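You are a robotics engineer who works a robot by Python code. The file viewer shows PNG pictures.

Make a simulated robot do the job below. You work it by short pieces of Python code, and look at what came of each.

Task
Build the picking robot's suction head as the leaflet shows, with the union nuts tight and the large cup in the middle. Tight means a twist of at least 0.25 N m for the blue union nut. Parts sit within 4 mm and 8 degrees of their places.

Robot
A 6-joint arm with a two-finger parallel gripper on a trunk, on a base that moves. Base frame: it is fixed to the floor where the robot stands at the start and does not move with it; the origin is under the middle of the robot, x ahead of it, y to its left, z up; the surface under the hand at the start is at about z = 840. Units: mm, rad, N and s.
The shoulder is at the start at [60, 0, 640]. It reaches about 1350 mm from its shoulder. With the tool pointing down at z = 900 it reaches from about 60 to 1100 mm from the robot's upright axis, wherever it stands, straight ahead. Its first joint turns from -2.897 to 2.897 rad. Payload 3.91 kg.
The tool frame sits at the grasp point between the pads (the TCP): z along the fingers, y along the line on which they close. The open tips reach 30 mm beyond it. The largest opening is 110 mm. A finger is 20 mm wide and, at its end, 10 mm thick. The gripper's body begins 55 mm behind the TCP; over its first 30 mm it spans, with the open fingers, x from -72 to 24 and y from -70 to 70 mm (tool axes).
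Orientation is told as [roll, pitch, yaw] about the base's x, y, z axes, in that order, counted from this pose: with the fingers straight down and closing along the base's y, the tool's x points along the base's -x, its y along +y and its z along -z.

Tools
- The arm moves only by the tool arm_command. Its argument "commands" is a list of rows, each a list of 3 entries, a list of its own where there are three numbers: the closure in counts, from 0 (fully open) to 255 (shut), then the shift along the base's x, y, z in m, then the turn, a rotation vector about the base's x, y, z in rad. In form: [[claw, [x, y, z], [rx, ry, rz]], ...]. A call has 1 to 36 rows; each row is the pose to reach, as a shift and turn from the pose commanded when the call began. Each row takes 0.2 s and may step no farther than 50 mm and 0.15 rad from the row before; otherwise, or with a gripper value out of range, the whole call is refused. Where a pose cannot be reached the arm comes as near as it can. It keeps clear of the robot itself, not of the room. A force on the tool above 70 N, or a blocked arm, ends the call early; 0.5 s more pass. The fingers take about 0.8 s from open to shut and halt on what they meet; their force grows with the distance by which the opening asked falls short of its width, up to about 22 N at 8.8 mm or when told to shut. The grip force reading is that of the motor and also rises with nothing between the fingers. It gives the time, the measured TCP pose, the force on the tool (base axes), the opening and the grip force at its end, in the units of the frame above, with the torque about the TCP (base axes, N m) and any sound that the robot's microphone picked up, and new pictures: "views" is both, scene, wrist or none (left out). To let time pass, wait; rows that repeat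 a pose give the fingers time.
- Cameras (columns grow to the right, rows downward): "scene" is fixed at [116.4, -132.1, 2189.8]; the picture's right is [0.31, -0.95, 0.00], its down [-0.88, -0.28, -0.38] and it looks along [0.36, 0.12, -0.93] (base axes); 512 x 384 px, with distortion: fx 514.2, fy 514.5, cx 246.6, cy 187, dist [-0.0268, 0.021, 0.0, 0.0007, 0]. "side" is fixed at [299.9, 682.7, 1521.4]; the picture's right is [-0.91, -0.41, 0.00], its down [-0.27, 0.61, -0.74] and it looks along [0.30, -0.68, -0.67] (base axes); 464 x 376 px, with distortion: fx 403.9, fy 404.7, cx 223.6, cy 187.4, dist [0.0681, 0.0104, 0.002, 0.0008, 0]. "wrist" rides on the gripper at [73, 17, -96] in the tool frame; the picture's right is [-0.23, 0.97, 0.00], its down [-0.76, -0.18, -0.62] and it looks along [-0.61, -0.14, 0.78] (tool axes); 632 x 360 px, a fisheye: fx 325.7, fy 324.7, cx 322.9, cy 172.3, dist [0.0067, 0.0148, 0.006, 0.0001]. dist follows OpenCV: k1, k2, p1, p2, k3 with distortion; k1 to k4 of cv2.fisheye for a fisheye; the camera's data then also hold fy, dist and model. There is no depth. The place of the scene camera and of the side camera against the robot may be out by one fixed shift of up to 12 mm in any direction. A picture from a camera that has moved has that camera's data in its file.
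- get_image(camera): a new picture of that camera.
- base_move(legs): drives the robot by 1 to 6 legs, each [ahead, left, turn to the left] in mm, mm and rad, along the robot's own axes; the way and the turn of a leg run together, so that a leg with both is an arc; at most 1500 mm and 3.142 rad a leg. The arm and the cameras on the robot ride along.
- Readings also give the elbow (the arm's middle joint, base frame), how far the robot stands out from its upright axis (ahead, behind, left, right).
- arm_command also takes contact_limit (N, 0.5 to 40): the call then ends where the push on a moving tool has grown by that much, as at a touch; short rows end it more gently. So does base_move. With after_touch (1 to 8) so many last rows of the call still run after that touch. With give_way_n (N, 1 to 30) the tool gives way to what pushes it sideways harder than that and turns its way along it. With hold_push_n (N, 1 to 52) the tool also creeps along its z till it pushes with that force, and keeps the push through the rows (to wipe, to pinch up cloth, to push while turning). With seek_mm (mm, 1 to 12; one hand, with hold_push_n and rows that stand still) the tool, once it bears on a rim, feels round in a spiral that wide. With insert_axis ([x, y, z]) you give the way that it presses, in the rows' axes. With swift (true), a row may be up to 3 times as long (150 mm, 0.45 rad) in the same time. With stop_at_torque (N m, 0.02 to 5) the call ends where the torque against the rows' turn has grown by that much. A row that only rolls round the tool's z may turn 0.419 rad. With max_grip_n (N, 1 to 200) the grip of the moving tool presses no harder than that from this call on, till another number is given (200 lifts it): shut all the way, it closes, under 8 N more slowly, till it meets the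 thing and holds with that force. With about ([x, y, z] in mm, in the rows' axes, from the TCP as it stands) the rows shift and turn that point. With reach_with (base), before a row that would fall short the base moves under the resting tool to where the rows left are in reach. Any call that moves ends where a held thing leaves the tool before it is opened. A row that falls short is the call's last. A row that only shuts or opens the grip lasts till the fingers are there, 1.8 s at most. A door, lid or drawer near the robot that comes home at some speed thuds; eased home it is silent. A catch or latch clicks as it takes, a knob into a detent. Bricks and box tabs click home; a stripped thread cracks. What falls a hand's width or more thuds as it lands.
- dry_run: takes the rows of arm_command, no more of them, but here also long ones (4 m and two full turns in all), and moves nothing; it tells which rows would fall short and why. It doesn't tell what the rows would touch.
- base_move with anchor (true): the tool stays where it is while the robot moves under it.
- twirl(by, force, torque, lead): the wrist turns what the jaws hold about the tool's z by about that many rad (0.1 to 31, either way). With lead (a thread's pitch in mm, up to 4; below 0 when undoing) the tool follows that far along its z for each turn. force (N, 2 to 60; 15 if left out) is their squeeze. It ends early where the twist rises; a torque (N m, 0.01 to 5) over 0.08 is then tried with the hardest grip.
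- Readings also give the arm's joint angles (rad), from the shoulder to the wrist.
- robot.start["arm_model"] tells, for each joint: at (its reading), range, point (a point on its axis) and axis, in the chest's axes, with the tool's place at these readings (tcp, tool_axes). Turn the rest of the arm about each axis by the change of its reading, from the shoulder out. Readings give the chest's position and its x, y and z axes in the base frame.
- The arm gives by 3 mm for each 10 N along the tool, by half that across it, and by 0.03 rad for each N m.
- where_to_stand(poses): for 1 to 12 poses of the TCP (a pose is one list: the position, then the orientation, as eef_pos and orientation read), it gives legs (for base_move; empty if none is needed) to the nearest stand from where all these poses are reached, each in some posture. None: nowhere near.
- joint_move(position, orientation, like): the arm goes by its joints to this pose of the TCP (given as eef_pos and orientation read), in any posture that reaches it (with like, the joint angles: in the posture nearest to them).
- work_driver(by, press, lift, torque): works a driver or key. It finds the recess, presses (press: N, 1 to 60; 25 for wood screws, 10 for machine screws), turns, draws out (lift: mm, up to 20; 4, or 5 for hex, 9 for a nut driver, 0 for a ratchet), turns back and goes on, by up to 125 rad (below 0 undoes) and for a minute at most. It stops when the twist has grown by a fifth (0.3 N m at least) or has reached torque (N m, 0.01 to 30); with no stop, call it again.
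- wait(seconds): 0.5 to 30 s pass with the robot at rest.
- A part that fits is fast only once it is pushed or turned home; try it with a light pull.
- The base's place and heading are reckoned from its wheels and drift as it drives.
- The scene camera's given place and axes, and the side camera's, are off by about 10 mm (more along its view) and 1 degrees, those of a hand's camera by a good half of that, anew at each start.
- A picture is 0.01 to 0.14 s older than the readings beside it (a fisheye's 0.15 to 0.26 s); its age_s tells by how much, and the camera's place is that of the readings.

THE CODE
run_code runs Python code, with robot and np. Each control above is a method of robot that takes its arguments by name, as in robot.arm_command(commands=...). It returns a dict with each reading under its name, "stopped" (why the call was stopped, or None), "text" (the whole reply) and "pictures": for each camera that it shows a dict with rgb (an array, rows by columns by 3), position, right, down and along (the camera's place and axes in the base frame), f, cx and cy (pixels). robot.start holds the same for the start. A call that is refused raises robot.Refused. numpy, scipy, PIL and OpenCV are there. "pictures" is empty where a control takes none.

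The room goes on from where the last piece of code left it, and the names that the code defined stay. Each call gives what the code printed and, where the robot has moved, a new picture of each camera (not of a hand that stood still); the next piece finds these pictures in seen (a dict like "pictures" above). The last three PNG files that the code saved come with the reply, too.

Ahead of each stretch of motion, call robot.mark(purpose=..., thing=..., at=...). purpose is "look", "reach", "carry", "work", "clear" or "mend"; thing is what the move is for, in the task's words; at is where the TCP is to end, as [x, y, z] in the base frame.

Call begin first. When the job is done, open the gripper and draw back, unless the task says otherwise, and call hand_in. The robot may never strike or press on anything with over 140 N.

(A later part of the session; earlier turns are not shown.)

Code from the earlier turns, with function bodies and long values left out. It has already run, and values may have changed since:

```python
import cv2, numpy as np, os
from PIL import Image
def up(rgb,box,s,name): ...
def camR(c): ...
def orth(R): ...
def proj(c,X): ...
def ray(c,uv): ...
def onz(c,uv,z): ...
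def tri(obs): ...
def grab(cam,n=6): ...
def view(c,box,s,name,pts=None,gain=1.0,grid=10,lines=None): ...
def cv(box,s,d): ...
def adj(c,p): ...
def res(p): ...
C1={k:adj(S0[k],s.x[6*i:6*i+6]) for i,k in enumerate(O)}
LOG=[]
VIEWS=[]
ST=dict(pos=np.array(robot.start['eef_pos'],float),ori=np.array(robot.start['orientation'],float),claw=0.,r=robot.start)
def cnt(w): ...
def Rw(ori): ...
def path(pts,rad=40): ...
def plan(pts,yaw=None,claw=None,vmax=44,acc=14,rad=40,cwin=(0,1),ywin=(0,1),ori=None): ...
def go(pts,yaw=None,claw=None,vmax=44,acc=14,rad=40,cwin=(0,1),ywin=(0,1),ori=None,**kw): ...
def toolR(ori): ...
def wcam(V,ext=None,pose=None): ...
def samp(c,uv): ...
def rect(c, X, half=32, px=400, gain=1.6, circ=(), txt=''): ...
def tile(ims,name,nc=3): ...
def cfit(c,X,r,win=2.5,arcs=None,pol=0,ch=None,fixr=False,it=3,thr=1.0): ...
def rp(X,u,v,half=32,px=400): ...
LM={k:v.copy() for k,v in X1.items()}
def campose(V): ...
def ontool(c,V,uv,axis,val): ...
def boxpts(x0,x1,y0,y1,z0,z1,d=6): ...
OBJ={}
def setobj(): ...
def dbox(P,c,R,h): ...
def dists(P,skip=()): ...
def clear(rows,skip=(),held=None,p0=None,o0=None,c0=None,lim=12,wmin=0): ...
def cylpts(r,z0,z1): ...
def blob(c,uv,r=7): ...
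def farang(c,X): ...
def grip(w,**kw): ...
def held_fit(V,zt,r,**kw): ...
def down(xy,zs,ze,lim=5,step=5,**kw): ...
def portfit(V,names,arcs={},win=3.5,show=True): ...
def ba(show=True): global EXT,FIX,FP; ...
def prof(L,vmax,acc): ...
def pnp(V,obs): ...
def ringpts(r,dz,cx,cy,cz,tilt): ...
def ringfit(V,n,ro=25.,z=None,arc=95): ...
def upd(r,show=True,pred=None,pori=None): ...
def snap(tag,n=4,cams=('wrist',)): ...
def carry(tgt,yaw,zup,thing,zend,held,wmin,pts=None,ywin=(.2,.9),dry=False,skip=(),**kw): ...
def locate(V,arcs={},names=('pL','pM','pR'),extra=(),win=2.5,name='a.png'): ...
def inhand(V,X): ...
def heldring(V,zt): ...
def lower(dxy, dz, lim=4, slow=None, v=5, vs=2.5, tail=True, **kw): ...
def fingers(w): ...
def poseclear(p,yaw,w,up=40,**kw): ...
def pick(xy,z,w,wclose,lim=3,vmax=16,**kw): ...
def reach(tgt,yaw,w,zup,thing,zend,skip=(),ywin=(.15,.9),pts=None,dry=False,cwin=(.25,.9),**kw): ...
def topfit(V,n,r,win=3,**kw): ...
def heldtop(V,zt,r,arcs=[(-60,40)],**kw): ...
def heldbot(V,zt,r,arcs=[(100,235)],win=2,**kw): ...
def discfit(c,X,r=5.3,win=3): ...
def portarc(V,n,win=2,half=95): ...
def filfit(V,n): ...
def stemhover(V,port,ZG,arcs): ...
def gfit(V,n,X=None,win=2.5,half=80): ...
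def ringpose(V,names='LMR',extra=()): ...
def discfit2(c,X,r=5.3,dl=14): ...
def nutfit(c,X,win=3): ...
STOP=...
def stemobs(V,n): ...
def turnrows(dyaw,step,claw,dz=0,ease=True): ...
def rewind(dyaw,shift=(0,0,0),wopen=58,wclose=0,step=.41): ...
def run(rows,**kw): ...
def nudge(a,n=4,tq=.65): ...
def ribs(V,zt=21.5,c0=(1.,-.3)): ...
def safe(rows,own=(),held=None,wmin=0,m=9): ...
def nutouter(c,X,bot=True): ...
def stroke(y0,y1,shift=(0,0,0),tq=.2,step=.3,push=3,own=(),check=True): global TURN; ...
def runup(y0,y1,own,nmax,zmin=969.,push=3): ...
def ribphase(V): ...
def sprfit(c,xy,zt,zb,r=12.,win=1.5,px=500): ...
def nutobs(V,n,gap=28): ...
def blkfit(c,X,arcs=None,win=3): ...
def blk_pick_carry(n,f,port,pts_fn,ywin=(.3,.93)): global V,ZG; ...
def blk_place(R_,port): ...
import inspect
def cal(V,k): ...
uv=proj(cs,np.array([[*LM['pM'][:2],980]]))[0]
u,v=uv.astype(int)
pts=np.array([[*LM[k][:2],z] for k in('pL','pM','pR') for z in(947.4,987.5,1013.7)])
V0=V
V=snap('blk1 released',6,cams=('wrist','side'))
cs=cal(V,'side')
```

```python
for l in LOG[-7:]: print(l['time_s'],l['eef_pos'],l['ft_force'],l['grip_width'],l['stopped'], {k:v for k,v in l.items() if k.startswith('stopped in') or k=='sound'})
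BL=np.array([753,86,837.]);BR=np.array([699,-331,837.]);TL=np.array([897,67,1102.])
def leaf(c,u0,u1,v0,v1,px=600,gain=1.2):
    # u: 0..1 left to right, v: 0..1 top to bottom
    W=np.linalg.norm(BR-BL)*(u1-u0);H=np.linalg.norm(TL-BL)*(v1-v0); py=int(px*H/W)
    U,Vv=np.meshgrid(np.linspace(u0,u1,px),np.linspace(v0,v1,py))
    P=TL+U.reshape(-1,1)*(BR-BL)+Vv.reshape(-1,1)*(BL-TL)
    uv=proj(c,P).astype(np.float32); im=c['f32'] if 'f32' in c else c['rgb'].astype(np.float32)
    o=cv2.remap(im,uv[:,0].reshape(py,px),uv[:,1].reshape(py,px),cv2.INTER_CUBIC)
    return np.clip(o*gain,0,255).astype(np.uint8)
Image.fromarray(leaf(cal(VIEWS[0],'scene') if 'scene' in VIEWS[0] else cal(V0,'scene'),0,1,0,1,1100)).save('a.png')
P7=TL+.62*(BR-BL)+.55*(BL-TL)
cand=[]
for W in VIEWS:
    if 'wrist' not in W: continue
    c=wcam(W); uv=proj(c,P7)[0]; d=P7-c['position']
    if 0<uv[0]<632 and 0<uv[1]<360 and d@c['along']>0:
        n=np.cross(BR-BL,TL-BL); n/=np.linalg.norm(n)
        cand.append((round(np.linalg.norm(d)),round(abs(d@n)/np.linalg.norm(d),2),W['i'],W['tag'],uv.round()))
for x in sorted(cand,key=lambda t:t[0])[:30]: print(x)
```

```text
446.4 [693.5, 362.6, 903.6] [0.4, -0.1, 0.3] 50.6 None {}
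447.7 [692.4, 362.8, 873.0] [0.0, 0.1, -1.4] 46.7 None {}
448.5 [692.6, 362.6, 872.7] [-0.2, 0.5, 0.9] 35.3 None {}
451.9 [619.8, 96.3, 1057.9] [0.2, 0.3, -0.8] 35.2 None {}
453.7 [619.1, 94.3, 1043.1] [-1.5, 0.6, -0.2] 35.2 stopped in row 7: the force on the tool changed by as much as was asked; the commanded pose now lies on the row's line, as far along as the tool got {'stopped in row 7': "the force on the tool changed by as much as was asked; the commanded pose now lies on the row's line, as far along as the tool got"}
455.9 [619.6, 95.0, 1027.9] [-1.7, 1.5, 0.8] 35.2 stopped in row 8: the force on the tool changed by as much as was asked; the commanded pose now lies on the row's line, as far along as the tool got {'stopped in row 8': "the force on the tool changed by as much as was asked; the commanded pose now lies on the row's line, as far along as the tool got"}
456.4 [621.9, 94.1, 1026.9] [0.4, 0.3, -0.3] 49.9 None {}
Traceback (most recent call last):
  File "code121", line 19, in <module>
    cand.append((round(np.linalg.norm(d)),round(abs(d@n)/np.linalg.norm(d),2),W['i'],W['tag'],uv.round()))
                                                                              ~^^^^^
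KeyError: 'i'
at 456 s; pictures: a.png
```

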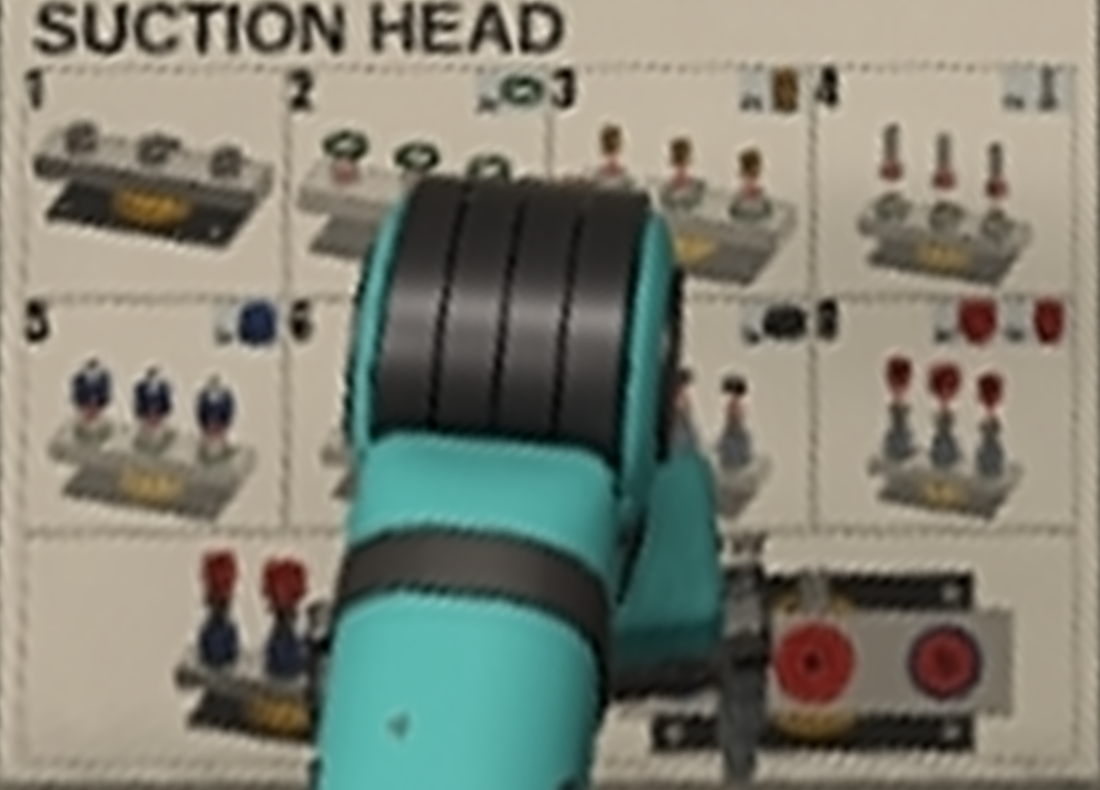

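```python
n_=np.cross(BR-BL,TL-BL); n_/=np.linalg.norm(n_)
def best(u,v,k=12):
    P=TL+u*(BR-BL)+v*(BL-TL); cand=[]
    for i,W in enumerate(VIEWS):
        if 'wrist' not in W: continue
        c=wcam(W); uv=proj(c,P)[0]; d=P-c['position']
        if 0<uv[0]<632 and 0<uv[1]<360 and d@c['along']>0:
            q=samp(c,proj(c,P+np.outer(np.linspace(-45,45,15),(BR-BL)/420.)))
            br=np.nanmean(q[:,0]>100)
            if br>.35: cand.append((round(np.linalg.norm(d)/max(.2,abs(d@n_)/np.linalg.norm(d))**.5),i,W['tag'],uv.round(),round(br,2)))
    return sorted(cand,key=lambda t:t[0])[:k]
A=best(.86,.52);B=best(.26,.8)
for x in A+B: print(x)
tile([leaf(wcam(VIEWS[x[1]]),.74,.99,.37,.68,400,1.3) for x in A[:6]],'a.png',3)
tile([leaf(wcam(VIEWS[x[1]]),.13,.40,.66,.98,400,1.3) for x in B[:6]],'b.png',3)
```

```text
(366, 75, 'nut3 down', array([111., 305.]), np.float64(0.4))
(388, 0, 'start', array([218., 223.]), np.float64(0.53))
(410, 74, 'nut3 over sR', array([147., 228.]), np.float64(0.93))
(458, 60, 'nut2 over sM', array([ 21., 143.]), np.float64(0.8))
(602, 44, 'stemA released', array([ 95., 312.]), np.float64(0.6))
(603, 31, 'fil1 over pL', array([ 89., 323.]), np.float64(0.67))
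(603, 91, 'spr1 released', array([ 97., 318.]), np.float64(0.67))
(604, 12, 'or2 over pL', array([ 85., 338.]), np.float64(0.67))
(605, 43, 'stemA released', array([ 98., 306.]), np.float64(0.53))
(605, 97, 'blk1 released', array([102., 300.]), np.float64(0.47))
(606, 32, 'fil1 released', array([ 82., 343.]), np.float64(0.67))
(606, 95, 'blk1 released', array([102., 300.]), np.float64(0.47))
(293, 62, 'nut2 turn', array([489., 192.]), np.float64(0.4))
(296, 54, 'nut1 turn', array([102., 166.]), np.float64(0.47))
(307, 55, 'nut1 nudge2', array([135., 201.]), np.float64(0.67))
(312, 48, 'nut1 down', array([144., 202.]), np.float64(0.53))
(328, 40, 'stemB released', array([348., 224.]), np.float64(0.6))
(337, 36, 'stemC down', array([437., 206.]), np.float64(0.53))
(351, 35, 'stemC over pR', array([433., 190.]), np.float64(0.53))
(386, 60, 'nut2 over sM', array([248., 160.]), np.float64(0.4))
(386, 87, 'spr2 over sM', array([347., 178.]), np.float64(0.53))
(393, 84, 'spr3 over sR', array([424., 162.]), np.float64(0.47))
(396, 47, 'nut1 over sL', array([183., 139.]), np.float64(0.67))
(404, 74, 'nut3 over sR', array([372., 183.]), np.float64(0.53))
at 456 s; pictures: a.png, b.png
```

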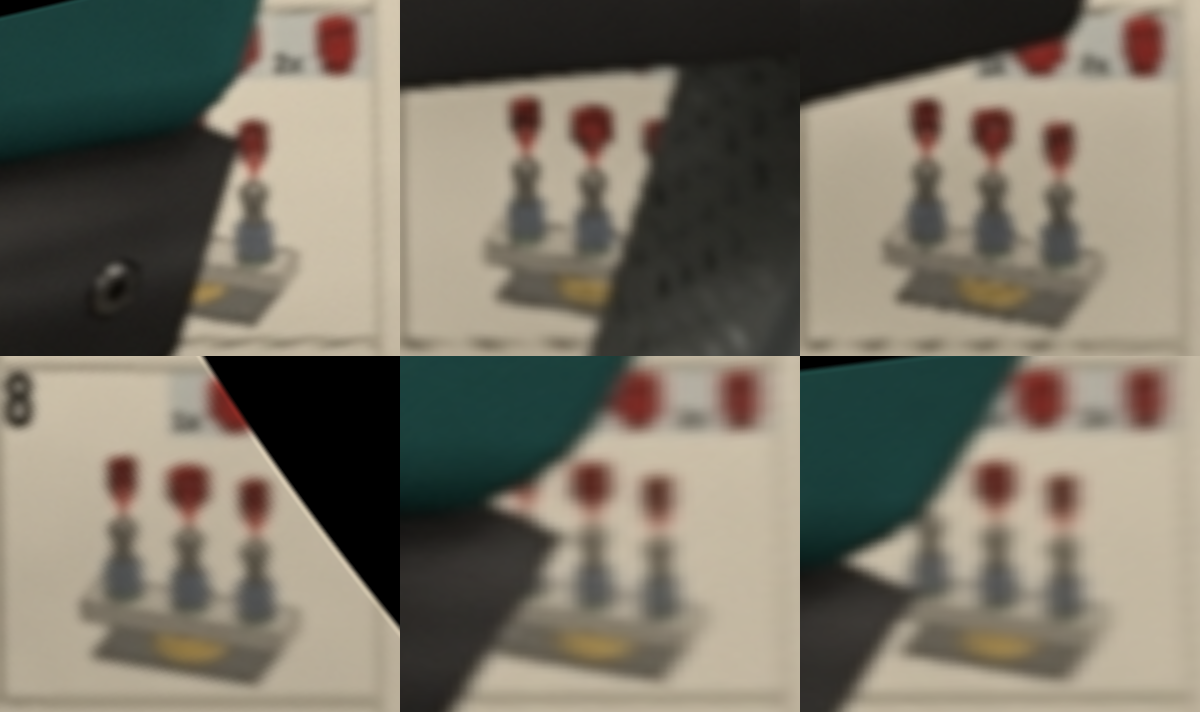

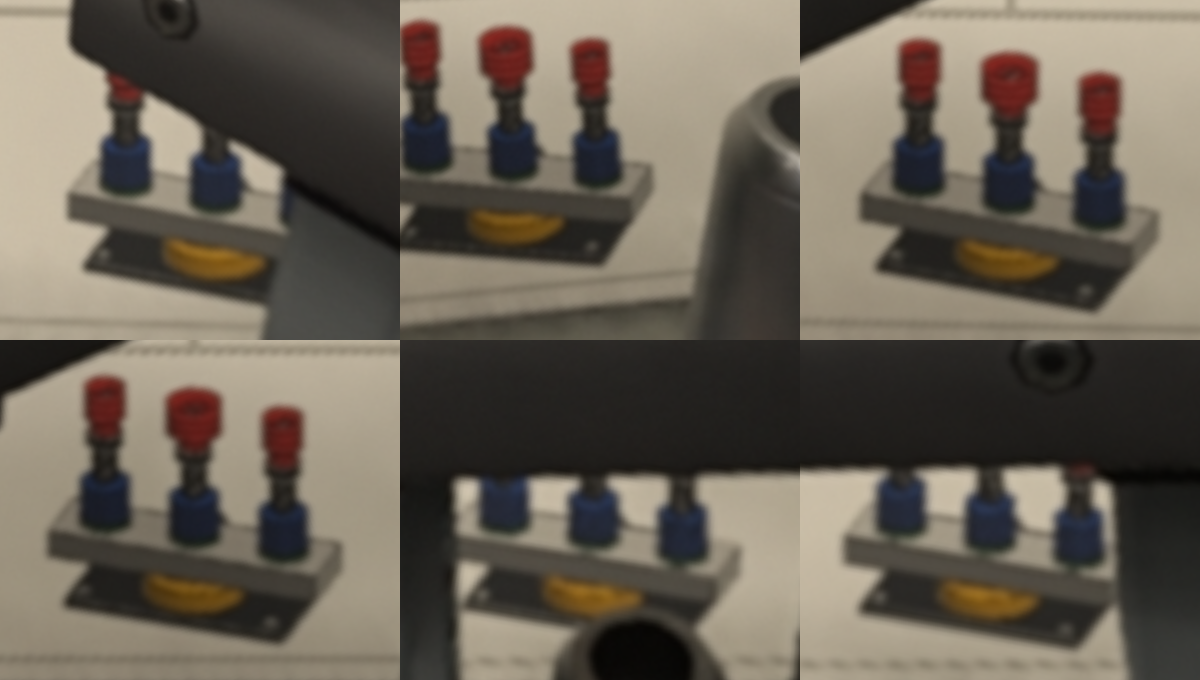

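```python
ims=[leaf(wcam(VIEWS[i]),.16,.34,.67,.90,700,1.9) for i in (55,48)]
for im in ims:
    for y in range(0,im.shape[0],50): cv2.line(im,(0,y),(10,y),(0,0,255),1); cv2.putText(im,str(y),(12,y+4),0,.4,(0,0,255),1)
    for x in range(0,700,50): cv2.line(im,(x,0),(x,10),(0,0,255),1); cv2.putText(im,str(x),(x-10,22),0,.4,(0,0,255),1)
tile(ims,'a.png',2)
```

```text
at 456 s; pictures: a.png
```

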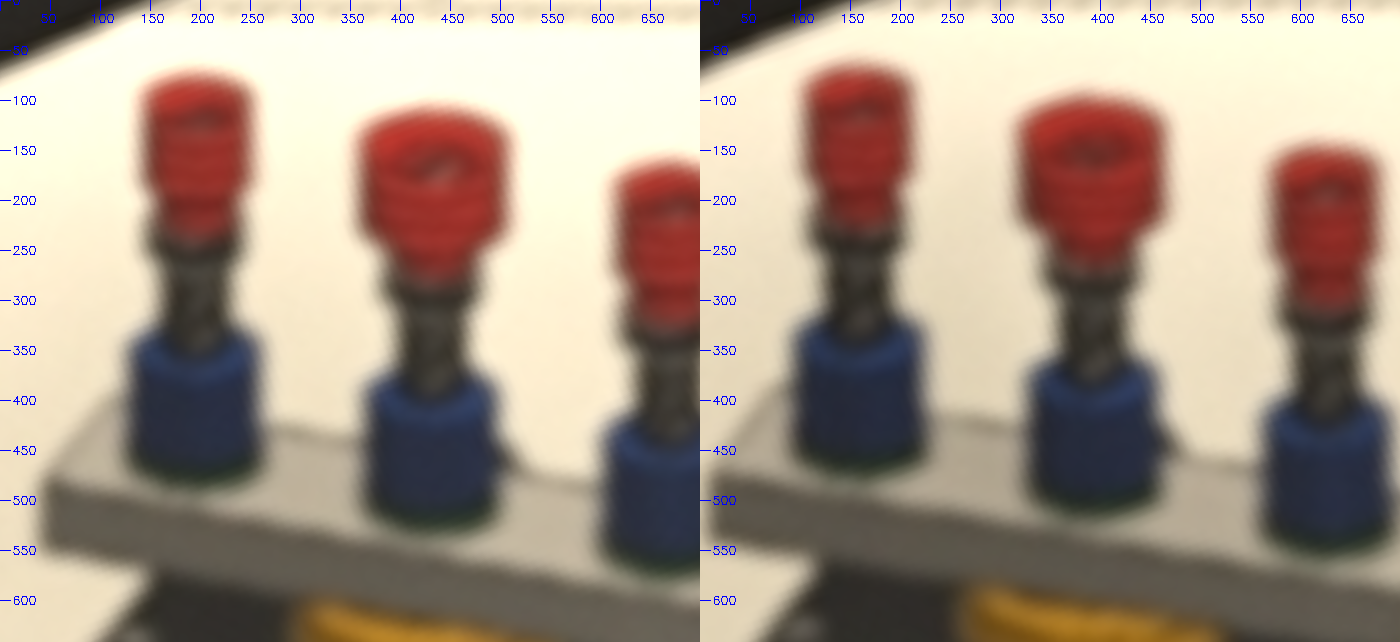

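```python
pnp(V,[stemobs(V,o) for o in 'LMR']); c=wcam(V)
for z in (998,1000,1002,1004,1006):
    o=cfit(c,[*LM['pL'][:2],z],17.7,win=2.5,arcs=[(-100,100)],pol=1,it=4)
    o2=cfit(c,[*LM['pL'][:2],z],9.6,win=1.5,arcs=[(120,240)],pol=1,it=3,fixr=True,thr=.3)
    print(z,(o['X']-[*LM['pL'][:2],0]).round(2),round(o['r'],2),o['n'],o['N'], None if o2 is None else (o2['X']-[*LM['pL'][:2],0]).round(2))
def circ3(xy,z,r,n=60): a=np.linspace(0,2*np.pi,n,endpoint=False); return np.c_[xy[0]+r*np.cos(a),xy[1]+r*np.sin(a),np.full(n,z)]
L1=[proj(c,circ3(LM['pL'],z,17.7)) for z in(992,1003.4)]+[proj(c,circ3(LM['pL'],947.4,23.3))]
L2=[proj(c,circ3(LM['pM'],z,13,40)) for z in(947.4,987.5)]+[proj(c,circ3(LM['pM'],947.4,23.3))]
tile([view(c,(270,30,390,170),6,None,gain=2.4,grid=20,lines=L1),view(c,(130,60,250,200),6,None,gain=2.0,grid=20,lines=L2)],'a.png',2)
L3=[proj(cs,circ3(LM['pL'],z,17.7,30)) for z in(992,1003.4)]+[proj(cs,circ3(LM['pM'],987.5,13,30)),proj(cs,circ3(LM['pR'],987.5,13,30))]
view(cs,(176,100,256,180),12,'b.png',gain=1.7,lines=L3)
```

```text
stem L [-0.93 -0.38  0.  ] 5.66 69 [-0.52 -0.56  0.  ] 5.4 60
stem M [-0.66 -0.89  0.  ] 5.54 87 [-0.38 -1.26  0.  ] 5.28 60
stem R [ 0.07 -2.4   0.  ] 5.68 76 [ 0.22 -2.44  0.  ] 5.13 43
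pose [ 621.407   95.299 1026.319    0.003    0.002   -0.112] d [ 0.79   0.47  -0.625  0.001 -0.    -0.001] res [-0.1  0.4  0.2  0.1 -0.  -0.8]
998 [  1.58  -0.74 998.  ] 18.08 42 50 [ -0.09  -0.64 998.  ]
1000 [   0.48   -0.35 1000.  ] 17.8 42 50 [  -1.01   -0.25 1000.  ]
1002 [  -0.62    0.03 1002.  ] 17.52 42 50 None
1004 [  -1.72    0.42 1004.  ] 17.24 42 50 None
1006 [  -2.81    0.81 1006.  ] 16.96 42 50 None
at 456 s; pictures: a.png, b.png
```

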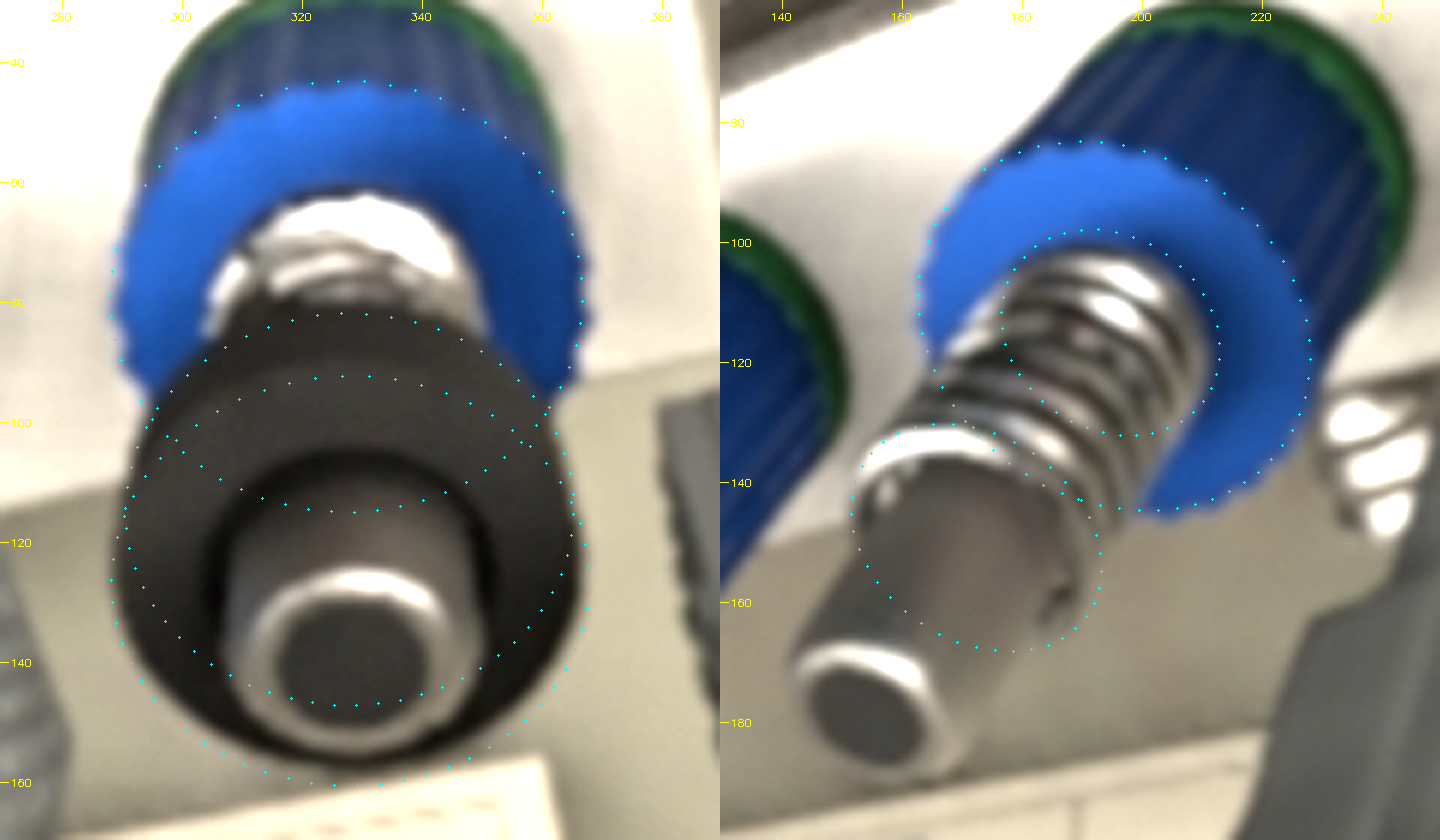

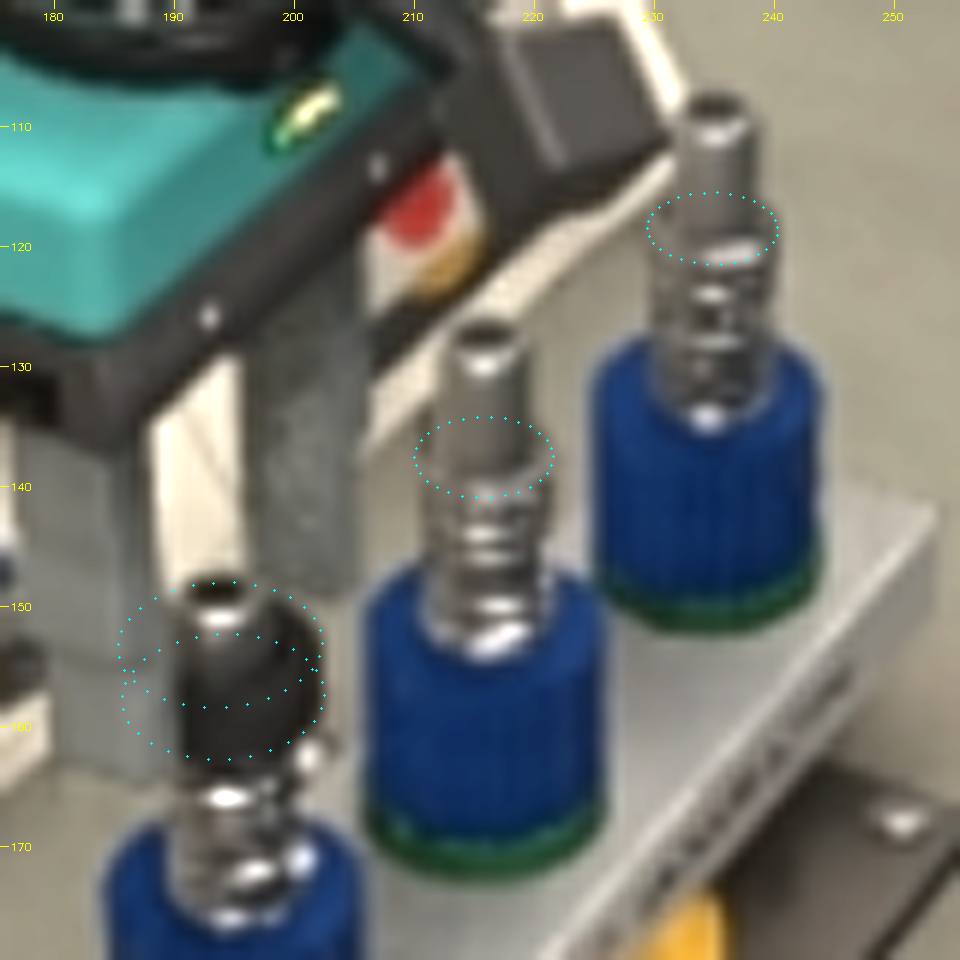

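```python
OBJ['bL']=(*LM['pL'][:2],18.5,987,1002); ST['pos']=V['pose'][:3].copy()
p=ST['pos']; t=np.array([546.7,196.3,903])
for yaw in (0.05,.2,.35):
    print(yaw, poseclear([546.7,196.3,871.5],yaw,50,0,('blk2',),30) if False else '')
    rows=reach(t,yaw,50,0,'',0,pts=[[p[0],p[1],1072],[t[0]+5,t[1]-3,1062],t],rad=35,ywin=(.15,.6),dry=True,lim=None) if False else None
    rows=plan([[p[0],p[1],1075],[t[0]+3,t[1],1050],t],yaw=yaw,claw=cnt(50),ywin=(.15,.6),rad=35); clear(rows,lim=30)
```

```text
0.05 
clear(12 rows): [(5.9, ('fing', 'bL'), 0), (14.0, ('fing', 'cL'), 0), (14.0, ('fing', 'sL'), 2), (24.0, ('fing', 'blk2'), 11)]
0.2 
clear(12 rows): [(5.9, ('fing', 'bL'), 0), (13.9, ('fing', 'sL'), 2), (14.0, ('fing', 'cL'), 0), (24.0, ('fing', 'blk2'), 11), (27.1, ('body', 'nL'), 11), (29.3, ('fing', 'manifold'), 9)]
0.35 
clear(16 rows): [(5.9, ('fing', 'bL'), 0), (13.5, ('fing', 'cL'), 0), (14.5, ('fing', 'sL'), 2), (24.0, ('fing', 'blk2'), 15), (26.6, ('body', 'nL'), 15), (26.9, ('fing', 'manifold'), 12)]
at 456 s; pictures: none, as the robot has not moved
```

```python
for yaw in (0.05,.2): poseclear([546.7,196.3,871.5],yaw,50,skip=('blk2',),lim=30)
rows=plan([[p[0],p[1],1075],[t[0]+3,t[1],1050],t],yaw=.15,claw=cnt(50),ywin=(.15,.7),rad=35); safe(rows,own=('bL',))
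robot.mark(purpose='reach',thing='black ring',at=[546.7,196.3,871.5]); run(rows)
V=snap('blk2 hover',8); c=wcam(V); f=blkfit(c,[546.7,196.3,848.4])
tile([rect(c,f['X'],circ=[(*f['X'][:2],17.7),(*f['X'][:2],9.6)],gain=2.2)],'a.png',1)
```

```text
clear(2 rows): [(1.8, ('fing', 'table'), 1), (20.5, ('box', 'cupB'), 1), (24.0, ('body', 'manifold'), 1), (25.2, ('box', 'manifold'), 1)]
clear(2 rows): [(1.8, ('fing', 'table'), 1), (20.0, ('body', 'manifold'), 1), (20.5, ('box', 'cupB'), 1), (26.2, ('body', 'nL'), 0), (27.7, ('fing', 'manifold'), 1)]
clear(12 rows): [(5.9, ('fing', 'bL'), 0), (14.0, ('fing', 'cL'), 0), (14.0, ('fing', 'sL'), 2)]
t 459.0 pos [546.0, 197.5, 904.5] ori [0.001, 0.002, 0.149] F [0.0, -0.2, -0.9] T [-0.01, 0.02, -0.02] w 49.9 gf 0.1 stop None
view 98 blk2 hover [546.204 197.238 904.037   0.      0.002   0.15 ]
black ring [545.92 197.26 848.4 ] 17.63 48 48
at 459 s; pictures: scene, wrist, side, a.png
```

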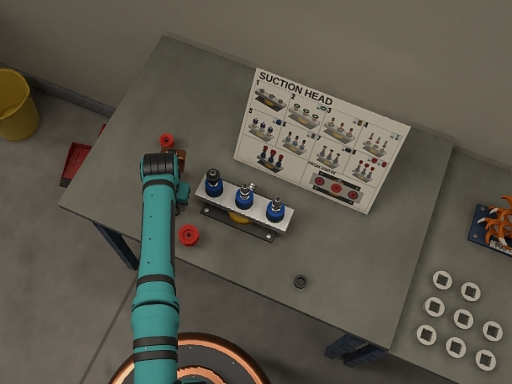

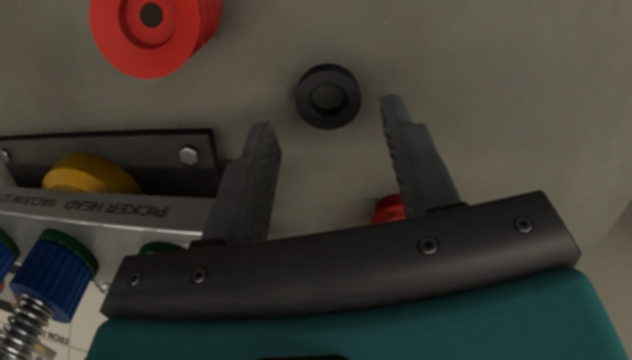

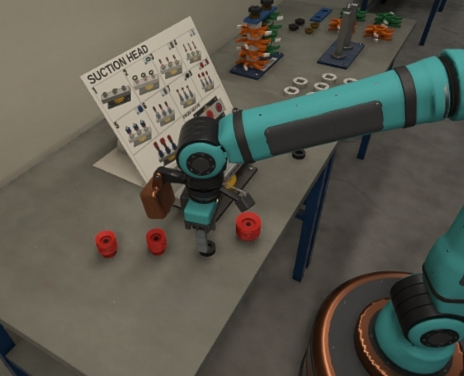

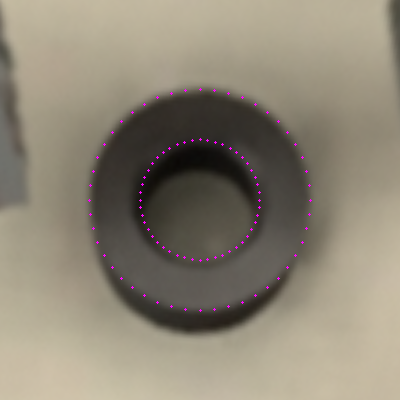

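```python
R_=blk_pick_carry('blk2',f,'M',lambda p,tg:[[p[0],p[1],1030],[tg[0]-14,tg[1]+40,1066],tg],ywin=(.35,.93))
```

```text
t 460.3 pos [545.0, 195.4, 872.0] ori [0.001, 0.002, 0.149] F [0.1, -0.1, -0.8] T [0.01, -0.01, 0.02] w 47.1 gf 0.1 stop None
t 460.8 pos [545.0, 195.5, 871.8] ori [-0.001, 0.002, 0.149] F [-0.4, -1.1, 0.5] T [0.03, 0.02, 0.0] w 35.1 gf 22.6 stop None
    {'mean force': [0.65, -0.03, 0.75]}
clear(15 rows): [(2.2, ('held', 'table'), 0), (4.0, ('fing', 'table'), 0), (10.2, ('held', 'sM'), 12)]
clear(15 rows): [(2.2, ('held', 'table'), 0), (4.0, ('fing', 'table'), 0), (10.2, ('held', 'sM'), 12), (12.0, ('fing', 'sM'), 12), (13.9, ('held', 'sL'), 8), (16.4, ('fing', 'sL'), 9), (17.4, ('held', 'bL'), 8)]
t 464.5 pos [609.5, 6.4, 1056.9] ori [0.0, -0.001, -0.104] F [-0.7, 0.9, 0.1] T [0.0, 0.01, 0.0] w 35.0 gf 22.1 stop None
view 99 blk2 over M [ 609.306    7.045 1057.286    0.      -0.001   -0.106]
stem L [-0.08  0.44  0.  ] 5.55 90 [0.39 0.52 0.  ] 5.15 60
stem R [ 0.63 -1.4   0.  ] 5.44 90 [ 0.93 -1.69  0.  ] 5.11 60
pose [ 609.389    7.205 1055.906    0.001   -0.001   -0.107] d [ 0.083  0.16  -1.379  0.001 -0.    -0.001] res [-0.3  0.6  0.3 -0.9]
stem in hand [ -0.34882653  -0.42508661 -42.20558394]
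black ring [  2.73  -0.6  -23.32] 17.6 24 25
bottom [  1.64  -0.37 -34.42] 23 24
at 465 s; pictures: scene, wrist, side, a.png
```

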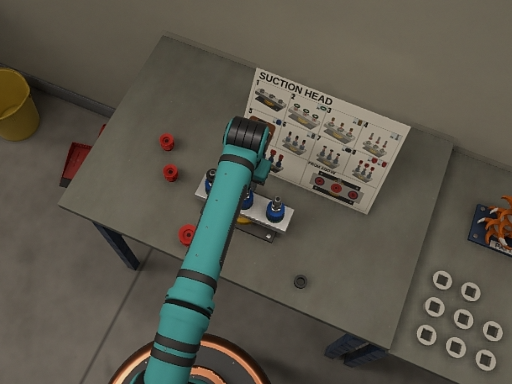

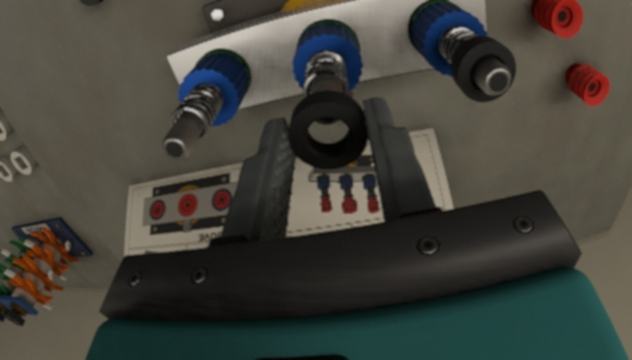

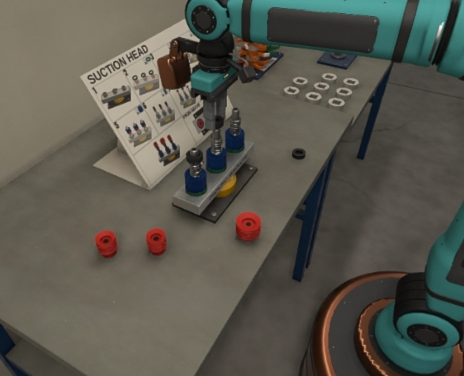

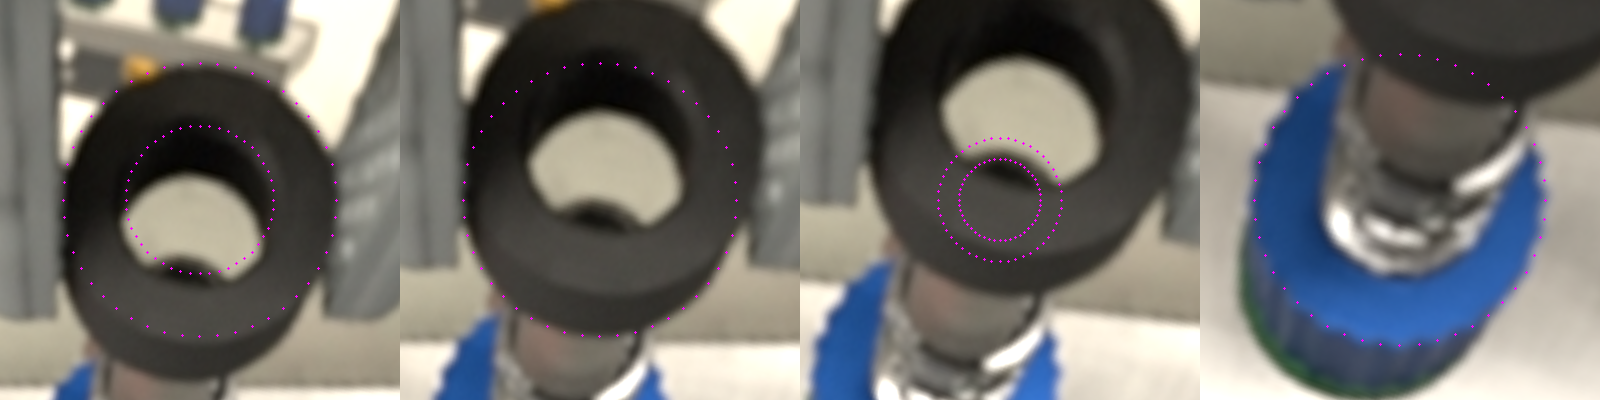

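```python
z0=ST['pos'][2]
r=lower([-2.0,-.15],z0-1025.5,lim=9,slow=(7,13),vs=3)
print('went',z0-ST['act'][2])
if ST['act'][2]<1029.5:
    robot.mark(purpose='clear',thing='black ring',at=[float(x) for x in ST['act']]); grip(50); OBJ['bM']=(*LM['pM'][:2],18.5,987,1002)
V=snap('blk2 down',6)
def ringh(V,port,obs):
    pnp(V,[stemobs(V,o) for o in obs]); c=wcam(V); a=farang(c,STOP[port])
    for z in (999,1001,1003):
        o=cfit(c,[*STOP[port][:2],z],17.7,win=2.5,arcs=[(a-100,a+100)],pol=1,it=4)
        if o: print(z,(o['X']-[*STOP[port][:2],0]).round(2),round(o['r'],2),o['n'],o['N'])
ringh(V,'M','LMR')
```

```text
t 466.6 pos [606.6, 7.8, 1027.0] ori [0.0, -0.001, -0.104] F [-0.1, -0.1, 0.8] T [0.0, 0.02, 0.02] w 35.0 gf 22.5 stop None
went 29.881422967569733
t 467.1 pos [606.7, 7.5, 1026.8] ori [0.0, 0.001, -0.104] F [0.0, 0.0, -0.2] T [-0.01, 0.0, -0.02] w 50.1 gf 0.1 stop None
    {'mean force': [0.12, -0.28, -0.21]}
view 100 blk2 down [ 607.143    7.121 1026.32     0.001   -0.      -0.106]
stem L [-0.38  0.55  0.  ] 5.72 79 [0.12 0.54 0.  ] 5.2 60
stem M [-0.33  0.08  0.  ] 5.53 72 [ 0.11 -0.06  0.  ] 5.27 60
stem R [ 0.33 -0.63  0.  ] 5.52 79 [ 0.58 -0.97  0.  ] 5.2 60
pose [ 607.396    7.026 1025.571    0.002   -0.      -0.107] d [ 0.253 -0.095 -0.749  0.001 -0.    -0.001] res [-0.2  0.2  0.1  0.4 -0.  -0.8]
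999 [  0.62  -0.47 999.  ] 17.92 47 50
1001 [  -0.55   -0.06 1001.  ] 17.65 47 50
1003 [  -1.73    0.34 1003.  ] 17.37 47 50
at 467 s; pictures: scene, wrist, side
```

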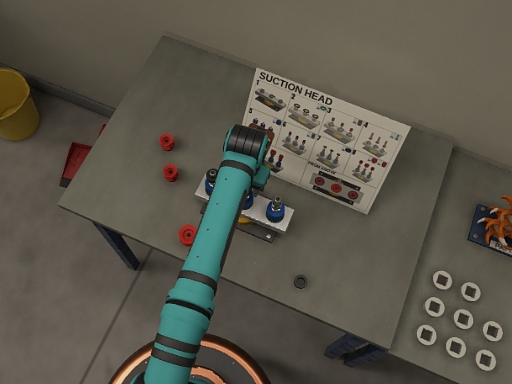

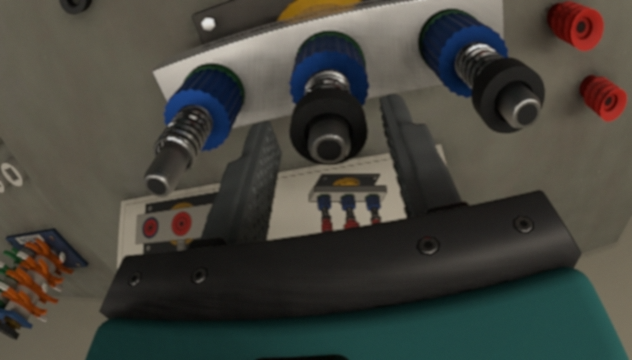

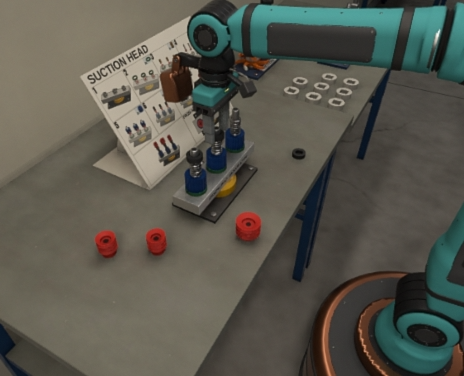

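```python
ST['pos']=V['pose'][:3].copy(); p=ST['pos']; t=np.array([457.5,-199.8,903])
poseclear([457.5,-199.8,871.5],-.11,50,skip=('blk3',),lim=40)
rows=plan([[p[0],p[1],1082],[t[0]+25,t[1]+35,1030],t],yaw=-.11,claw=cnt(50),ywin=(.15,.7),rad=40); safe(rows,own=('bM',))
robot.mark(purpose='reach',thing='black ring',at=[457.5,-199.8,871.5]); run(rows)
V=snap('blk3 hover',8); c=wcam(V); f=blkfit(c,[457.5,-199.8,848.4])
tile([rect(c,f['X'],circ=[(*f['X'][:2],17.7),(*f['X'][:2],9.6)],gain=2.2)],'a.png',1)
```

```text
clear(2 rows): [(1.8, ('fing', 'table'), 1)]
clear(14 rows): [(6.5, ('fing', 'bM'), 0), (14.1, ('fing', 'cM'), 0), (14.8, ('fing', 'sM'), 2)]
t 470.1 pos [455.9, -201.2, 904.3] ori [0.0, 0.001, -0.104] F [0.0, 0.5, -0.1] T [0.01, -0.01, 0.0] w 50.1 gf 0.0 stop None
view 101 blk3 hover [ 457.13  -200.183  903.867   -0.       0.001   -0.106]
black ring [ 456.67 -200.24  848.4 ] 17.68 48 48
at 470 s; pictures: scene, wrist, side, a.png
```

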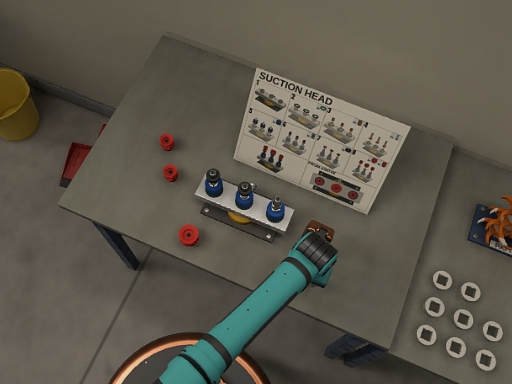

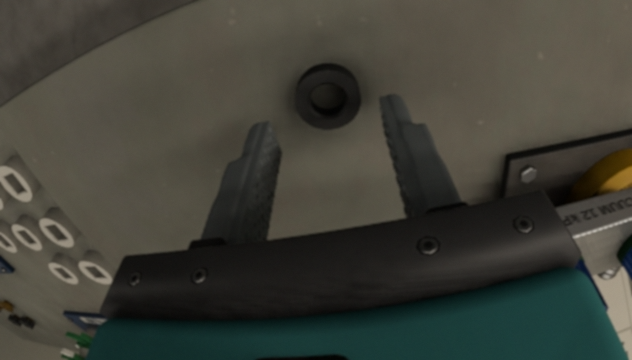

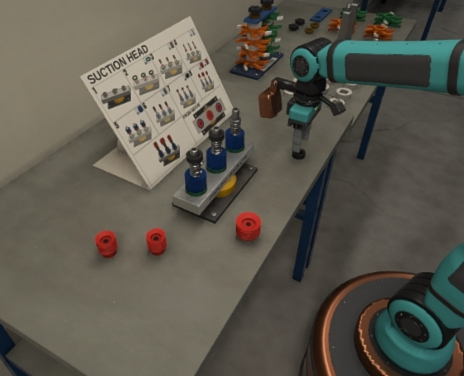

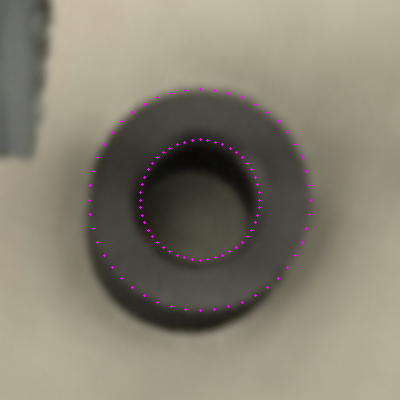

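```python
R_=blk_pick_carry('blk3',f,'R',lambda p,tg:[[p[0],p[1],960],[tg[0]-45,tg[1]-38,1066],tg],ywin=(.35,.93))
```

```text
t 471.9 pos [456.6, -200.0, 871.0] ori [0.005, -0.003, -0.109] F [-0.4, -0.9, -1.7] T [-0.04, 0.0, -0.01] w 46.1 gf 0.0 stop None
t 472.7 pos [456.4, -198.9, 871.9] ori [-0.002, -0.006, -0.109] F [-0.6, 0.0, 0.3] T [0.01, 0.01, -0.03] w 35.0 gf 21.2 stop None
    {'mean force': [0.09, 0.01, 0.48]}
clear(13 rows): [(2.2, ('held', 'table'), 0), (4.0, ('fing', 'table'), 0), (9.8, ('held', 'sR'), 10), (11.8, ('fing', 'sR'), 10)]
clear(13 rows): [(2.2, ('held', 'table'), 0), (4.0, ('fing', 'table'), 0), (9.8, ('held', 'sR'), 10), (11.8, ('fing', 'sR'), 10)]
t 475.6 pos [598.5, -82.9, 1056.9] ori [0.005, -0.002, -0.108] F [-0.3, -0.2, 0.6] T [0.0, -0.02, 0.0] w 35.0 gf 22.3 stop None
view 102 blk3 over R [ 598.877  -83.298 1056.829    0.004   -0.002   -0.108]
stem M [-0.04  0.47  0.  ] 5.52 90 [0.43 0.54 0.  ] 5.06 60
pose [ 598.525  -83.771 1056.724    0.004   -0.002   -0.108] d [-0.352 -0.473 -0.105 -0.     0.     0.   ] res [-0. -0.]
stem in hand [  0.41158445   1.06445412 -43.03045945]
black ring [  2.52  -0.7  -23.13] 17.6 25 25
bottom [  1.39  -0.48 -34.23] 21 24
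at 476 s; pictures: scene, wrist, side, a.png
```

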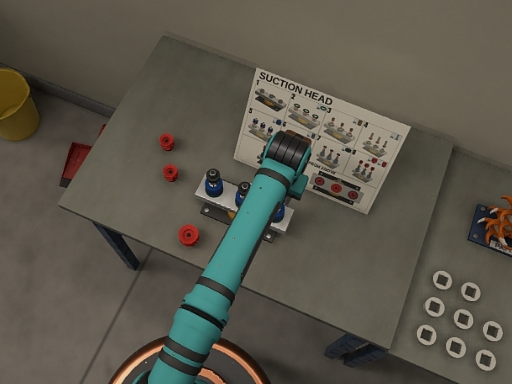

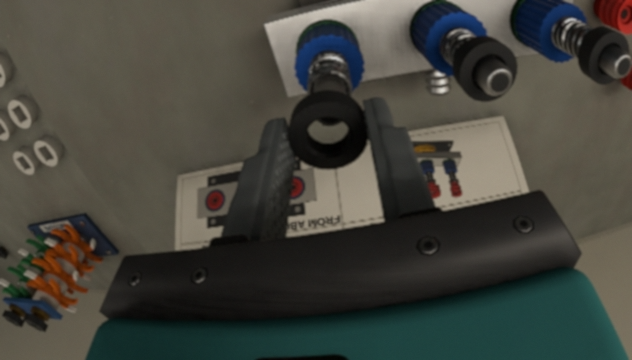

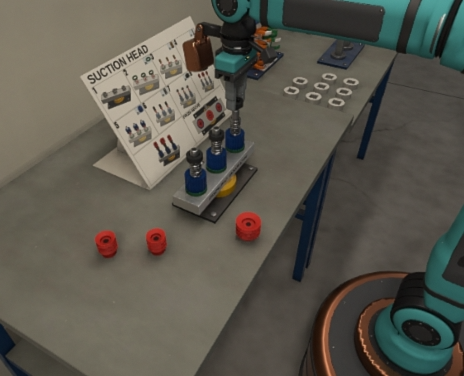

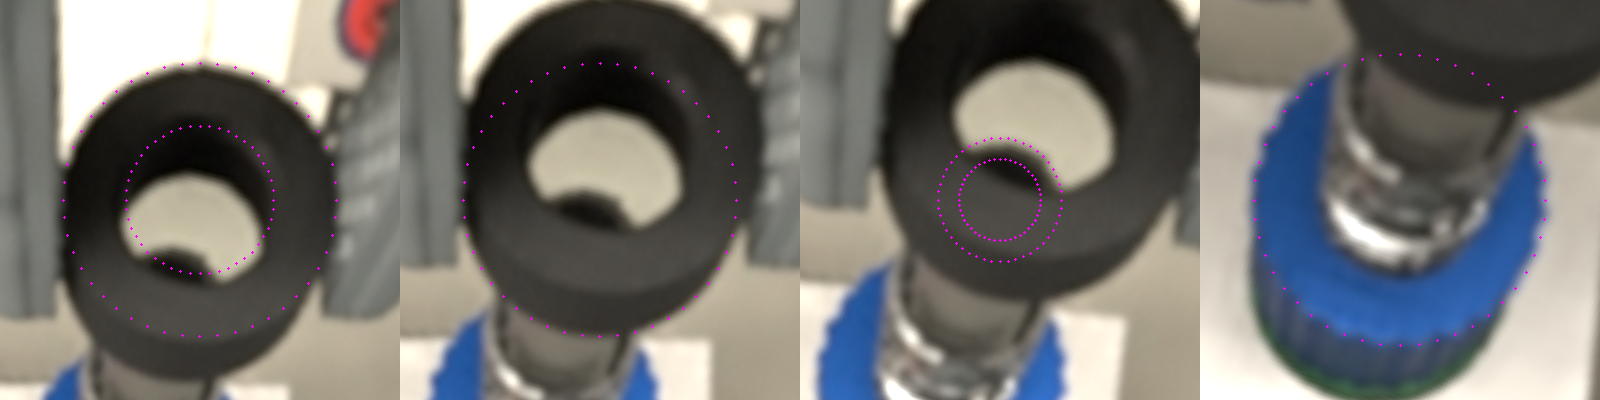

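```python
z0=ST['pos'][2]
r=lower([-0.8,1.2],z0-1025.5,lim=9,slow=(7,13),vs=3)
print('went',z0-ST['act'][2])
if ST['act'][2]<1029.5:
    robot.mark(purpose='clear',thing='black ring',at=[float(x) for x in ST['act']]); grip(50); OBJ['bR']=(*LM['pR'][:2],18.5,987,1002)
V=snap('blk3 down',6)
ringh(V,'R','MR')
```

```text
t 477.9 pos [598.5, -81.7, 1024.7] ori [0.003, -0.002, -0.108] F [-0.4, -2.3, 0.2] T [-0.04, 0.02, 0.0] w 35.0 gf 21.9 stop None
went 32.02433298147548
t 478.5 pos [598.3, -81.2, 1024.5] ori [0.003, 0.0, -0.108] F [0.1, 0.0, -0.8] T [0.01, -0.02, -0.01] w 50.0 gf 0.0 stop None
    {'mean force': [0.06, -0.51, -0.05]}
view 103 blk3 down [ 598.676  -81.012 1024.401    0.004   -0.001   -0.108]
stem M [-1.24 -0.3   0.  ] 5.69 79 [-0.77 -0.34  0.  ] 5.2 60
stem R [-0.51 -0.03  0.  ] 5.39 71 [-0.28 -0.1   0.  ] 5.26 60
pose [ 598.973  -80.883 1024.629    0.004   -0.001   -0.109] d [ 0.297  0.129  0.228  0.001 -0.    -0.001] res [ 0.2  0.6 -0.2 -0.5]
999 [  1.31  -1.25 999.  ] 17.94 49 50
1001 [   0.15   -0.81 1001.  ] 17.66 49 50
1003 [  -1.02   -0.37 1003.  ] 17.37 49 50
at 479 s; pictures: scene, wrist, side
```

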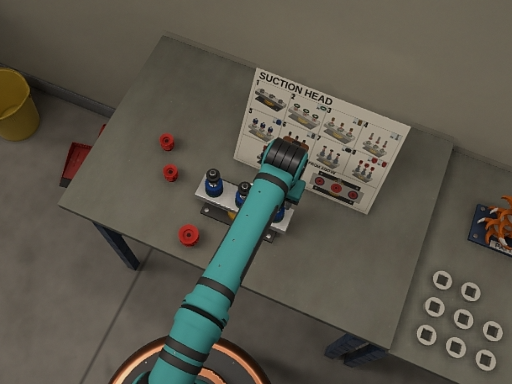

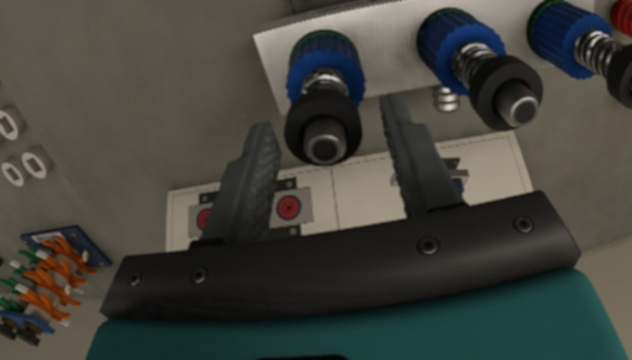

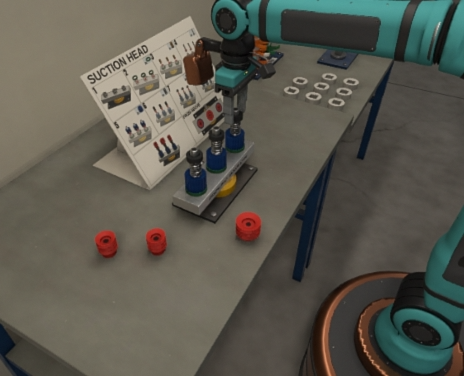

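```python
def near(P,k=8,mx=330):
    cand=[]
    for i,W in enumerate(VIEWS):
        if 'wrist' not in W: continue
        c=wcam(W); uv=proj(c,P)[0]; d=np.array(P)-c['position']
        if 15<uv[0]<617 and 10<uv[1]<350 and d@c['along']>0 and np.linalg.norm(d)<mx:
            q=samp(c,proj(c,circ3(P,P[2],17,16))); red=np.nanmean((q[:,0]>2*q[:,1])&(q[:,0]>60))
            if red>.8: cand.append((round(np.linalg.norm(d)),i,W['tag'],uv.round(),round(np.degrees(np.arcsin(-d[2]/np.linalg.norm(d))))))
    return sorted(cand,key=lambda t:t[0])[:k]
CV={}
for n in('cupL','cupB','cupA'):
    CV[n]=near([*OBJ[n][:2],878],12); print(n); [print('  ',x) for x in CV[n]]
def crop(c,P,h=55,px=400,gain=1.5,lines=None):
    uv=proj(c,P)[0]; d=np.linalg.norm(np.array(P)-c['position']); s=px/2/(h/d*c['f']); 
    M=np.array([[s,0,px/2-s*uv[0]],[0,s,px/2-s*uv[1]]]); im=c['f32'] if 'f32' in c else c['rgb'].astype(np.float32)
    o=np.clip(cv2.warpAffine(im,M,(px,px),flags=cv2.INTER_CUBIC)*gain,0,255).astype(np.uint8)
    for L in lines or []:
        for q in proj(c,L): cv2.circle(o,tuple(int(round(x)) for x in M@[*q,1]),1,(0,255,255),-1)
    return o
tile([crop(wcam(VIEWS[x[1]]),[*OBJ[n][:2],862],48,350) for n in('cupL','cupB','cupA') for x in (CV[n]*4)[:4]],'a.png',4)
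```

```text
cupL
   (186, 34, 'grip stemC', array([522., 106.]), 48)
   (225, 33, 'hover stemC', array([488.,  70.]), 57)
   (299, 38, 'hover stemB', array([32., 72.]), 39)
cupB
   (191, 92, 'hover blk1', array([ 73., 107.]), 41)
   (219, 13, 'or2 placed', array([563.,  75.]), 46)
   (223, 86, 'hover spr2', array([595.,  93.]), 41)
   (236, 32, 'fil1 released', array([543.,  62.]), 50)
   (244, 12, 'or2 over pL', array([537.,  57.]), 51)
   (259, 31, 'fil1 over pL', array([523.,  47.]), 54)
   (271, 91, 'spr1 released', array([516.,  46.]), 55)
   (272, 55, 'nut1 nudge2', array([483., 166.]), 44)
   (276, 44, 'stemA released', array([511.,  41.]), 56)
   (276, 50, 'nut1 regrip', array([173., 163.]), 45)
   (278, 48, 'nut1 down', array([483., 159.]), 45)
   (284, 43, 'stemA released', array([504.,  38.]), 57)
cupA
   (117, 30, 'grip fil1b', array([286.,  57.]), 71)
   (152, 29, 'hover fil1b', array([303.,  37.]), 75)
   (161, 26, 'hover fil1', array([181.,  77.]), 58)
   (294, 13, 'or2 placed', array([599., 167.]), 33)
   (307, 32, 'fil1 released', array([582., 151.]), 36)
   (311, 50, 'nut1 regrip', array([ 71., 126.]), 39)
   (313, 12, 'or2 over pL', array([578., 144.]), 38)
   (325, 31, 'fil1 over pL', array([566., 132.]), 40)
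at 479 s; pictures: a.png
```

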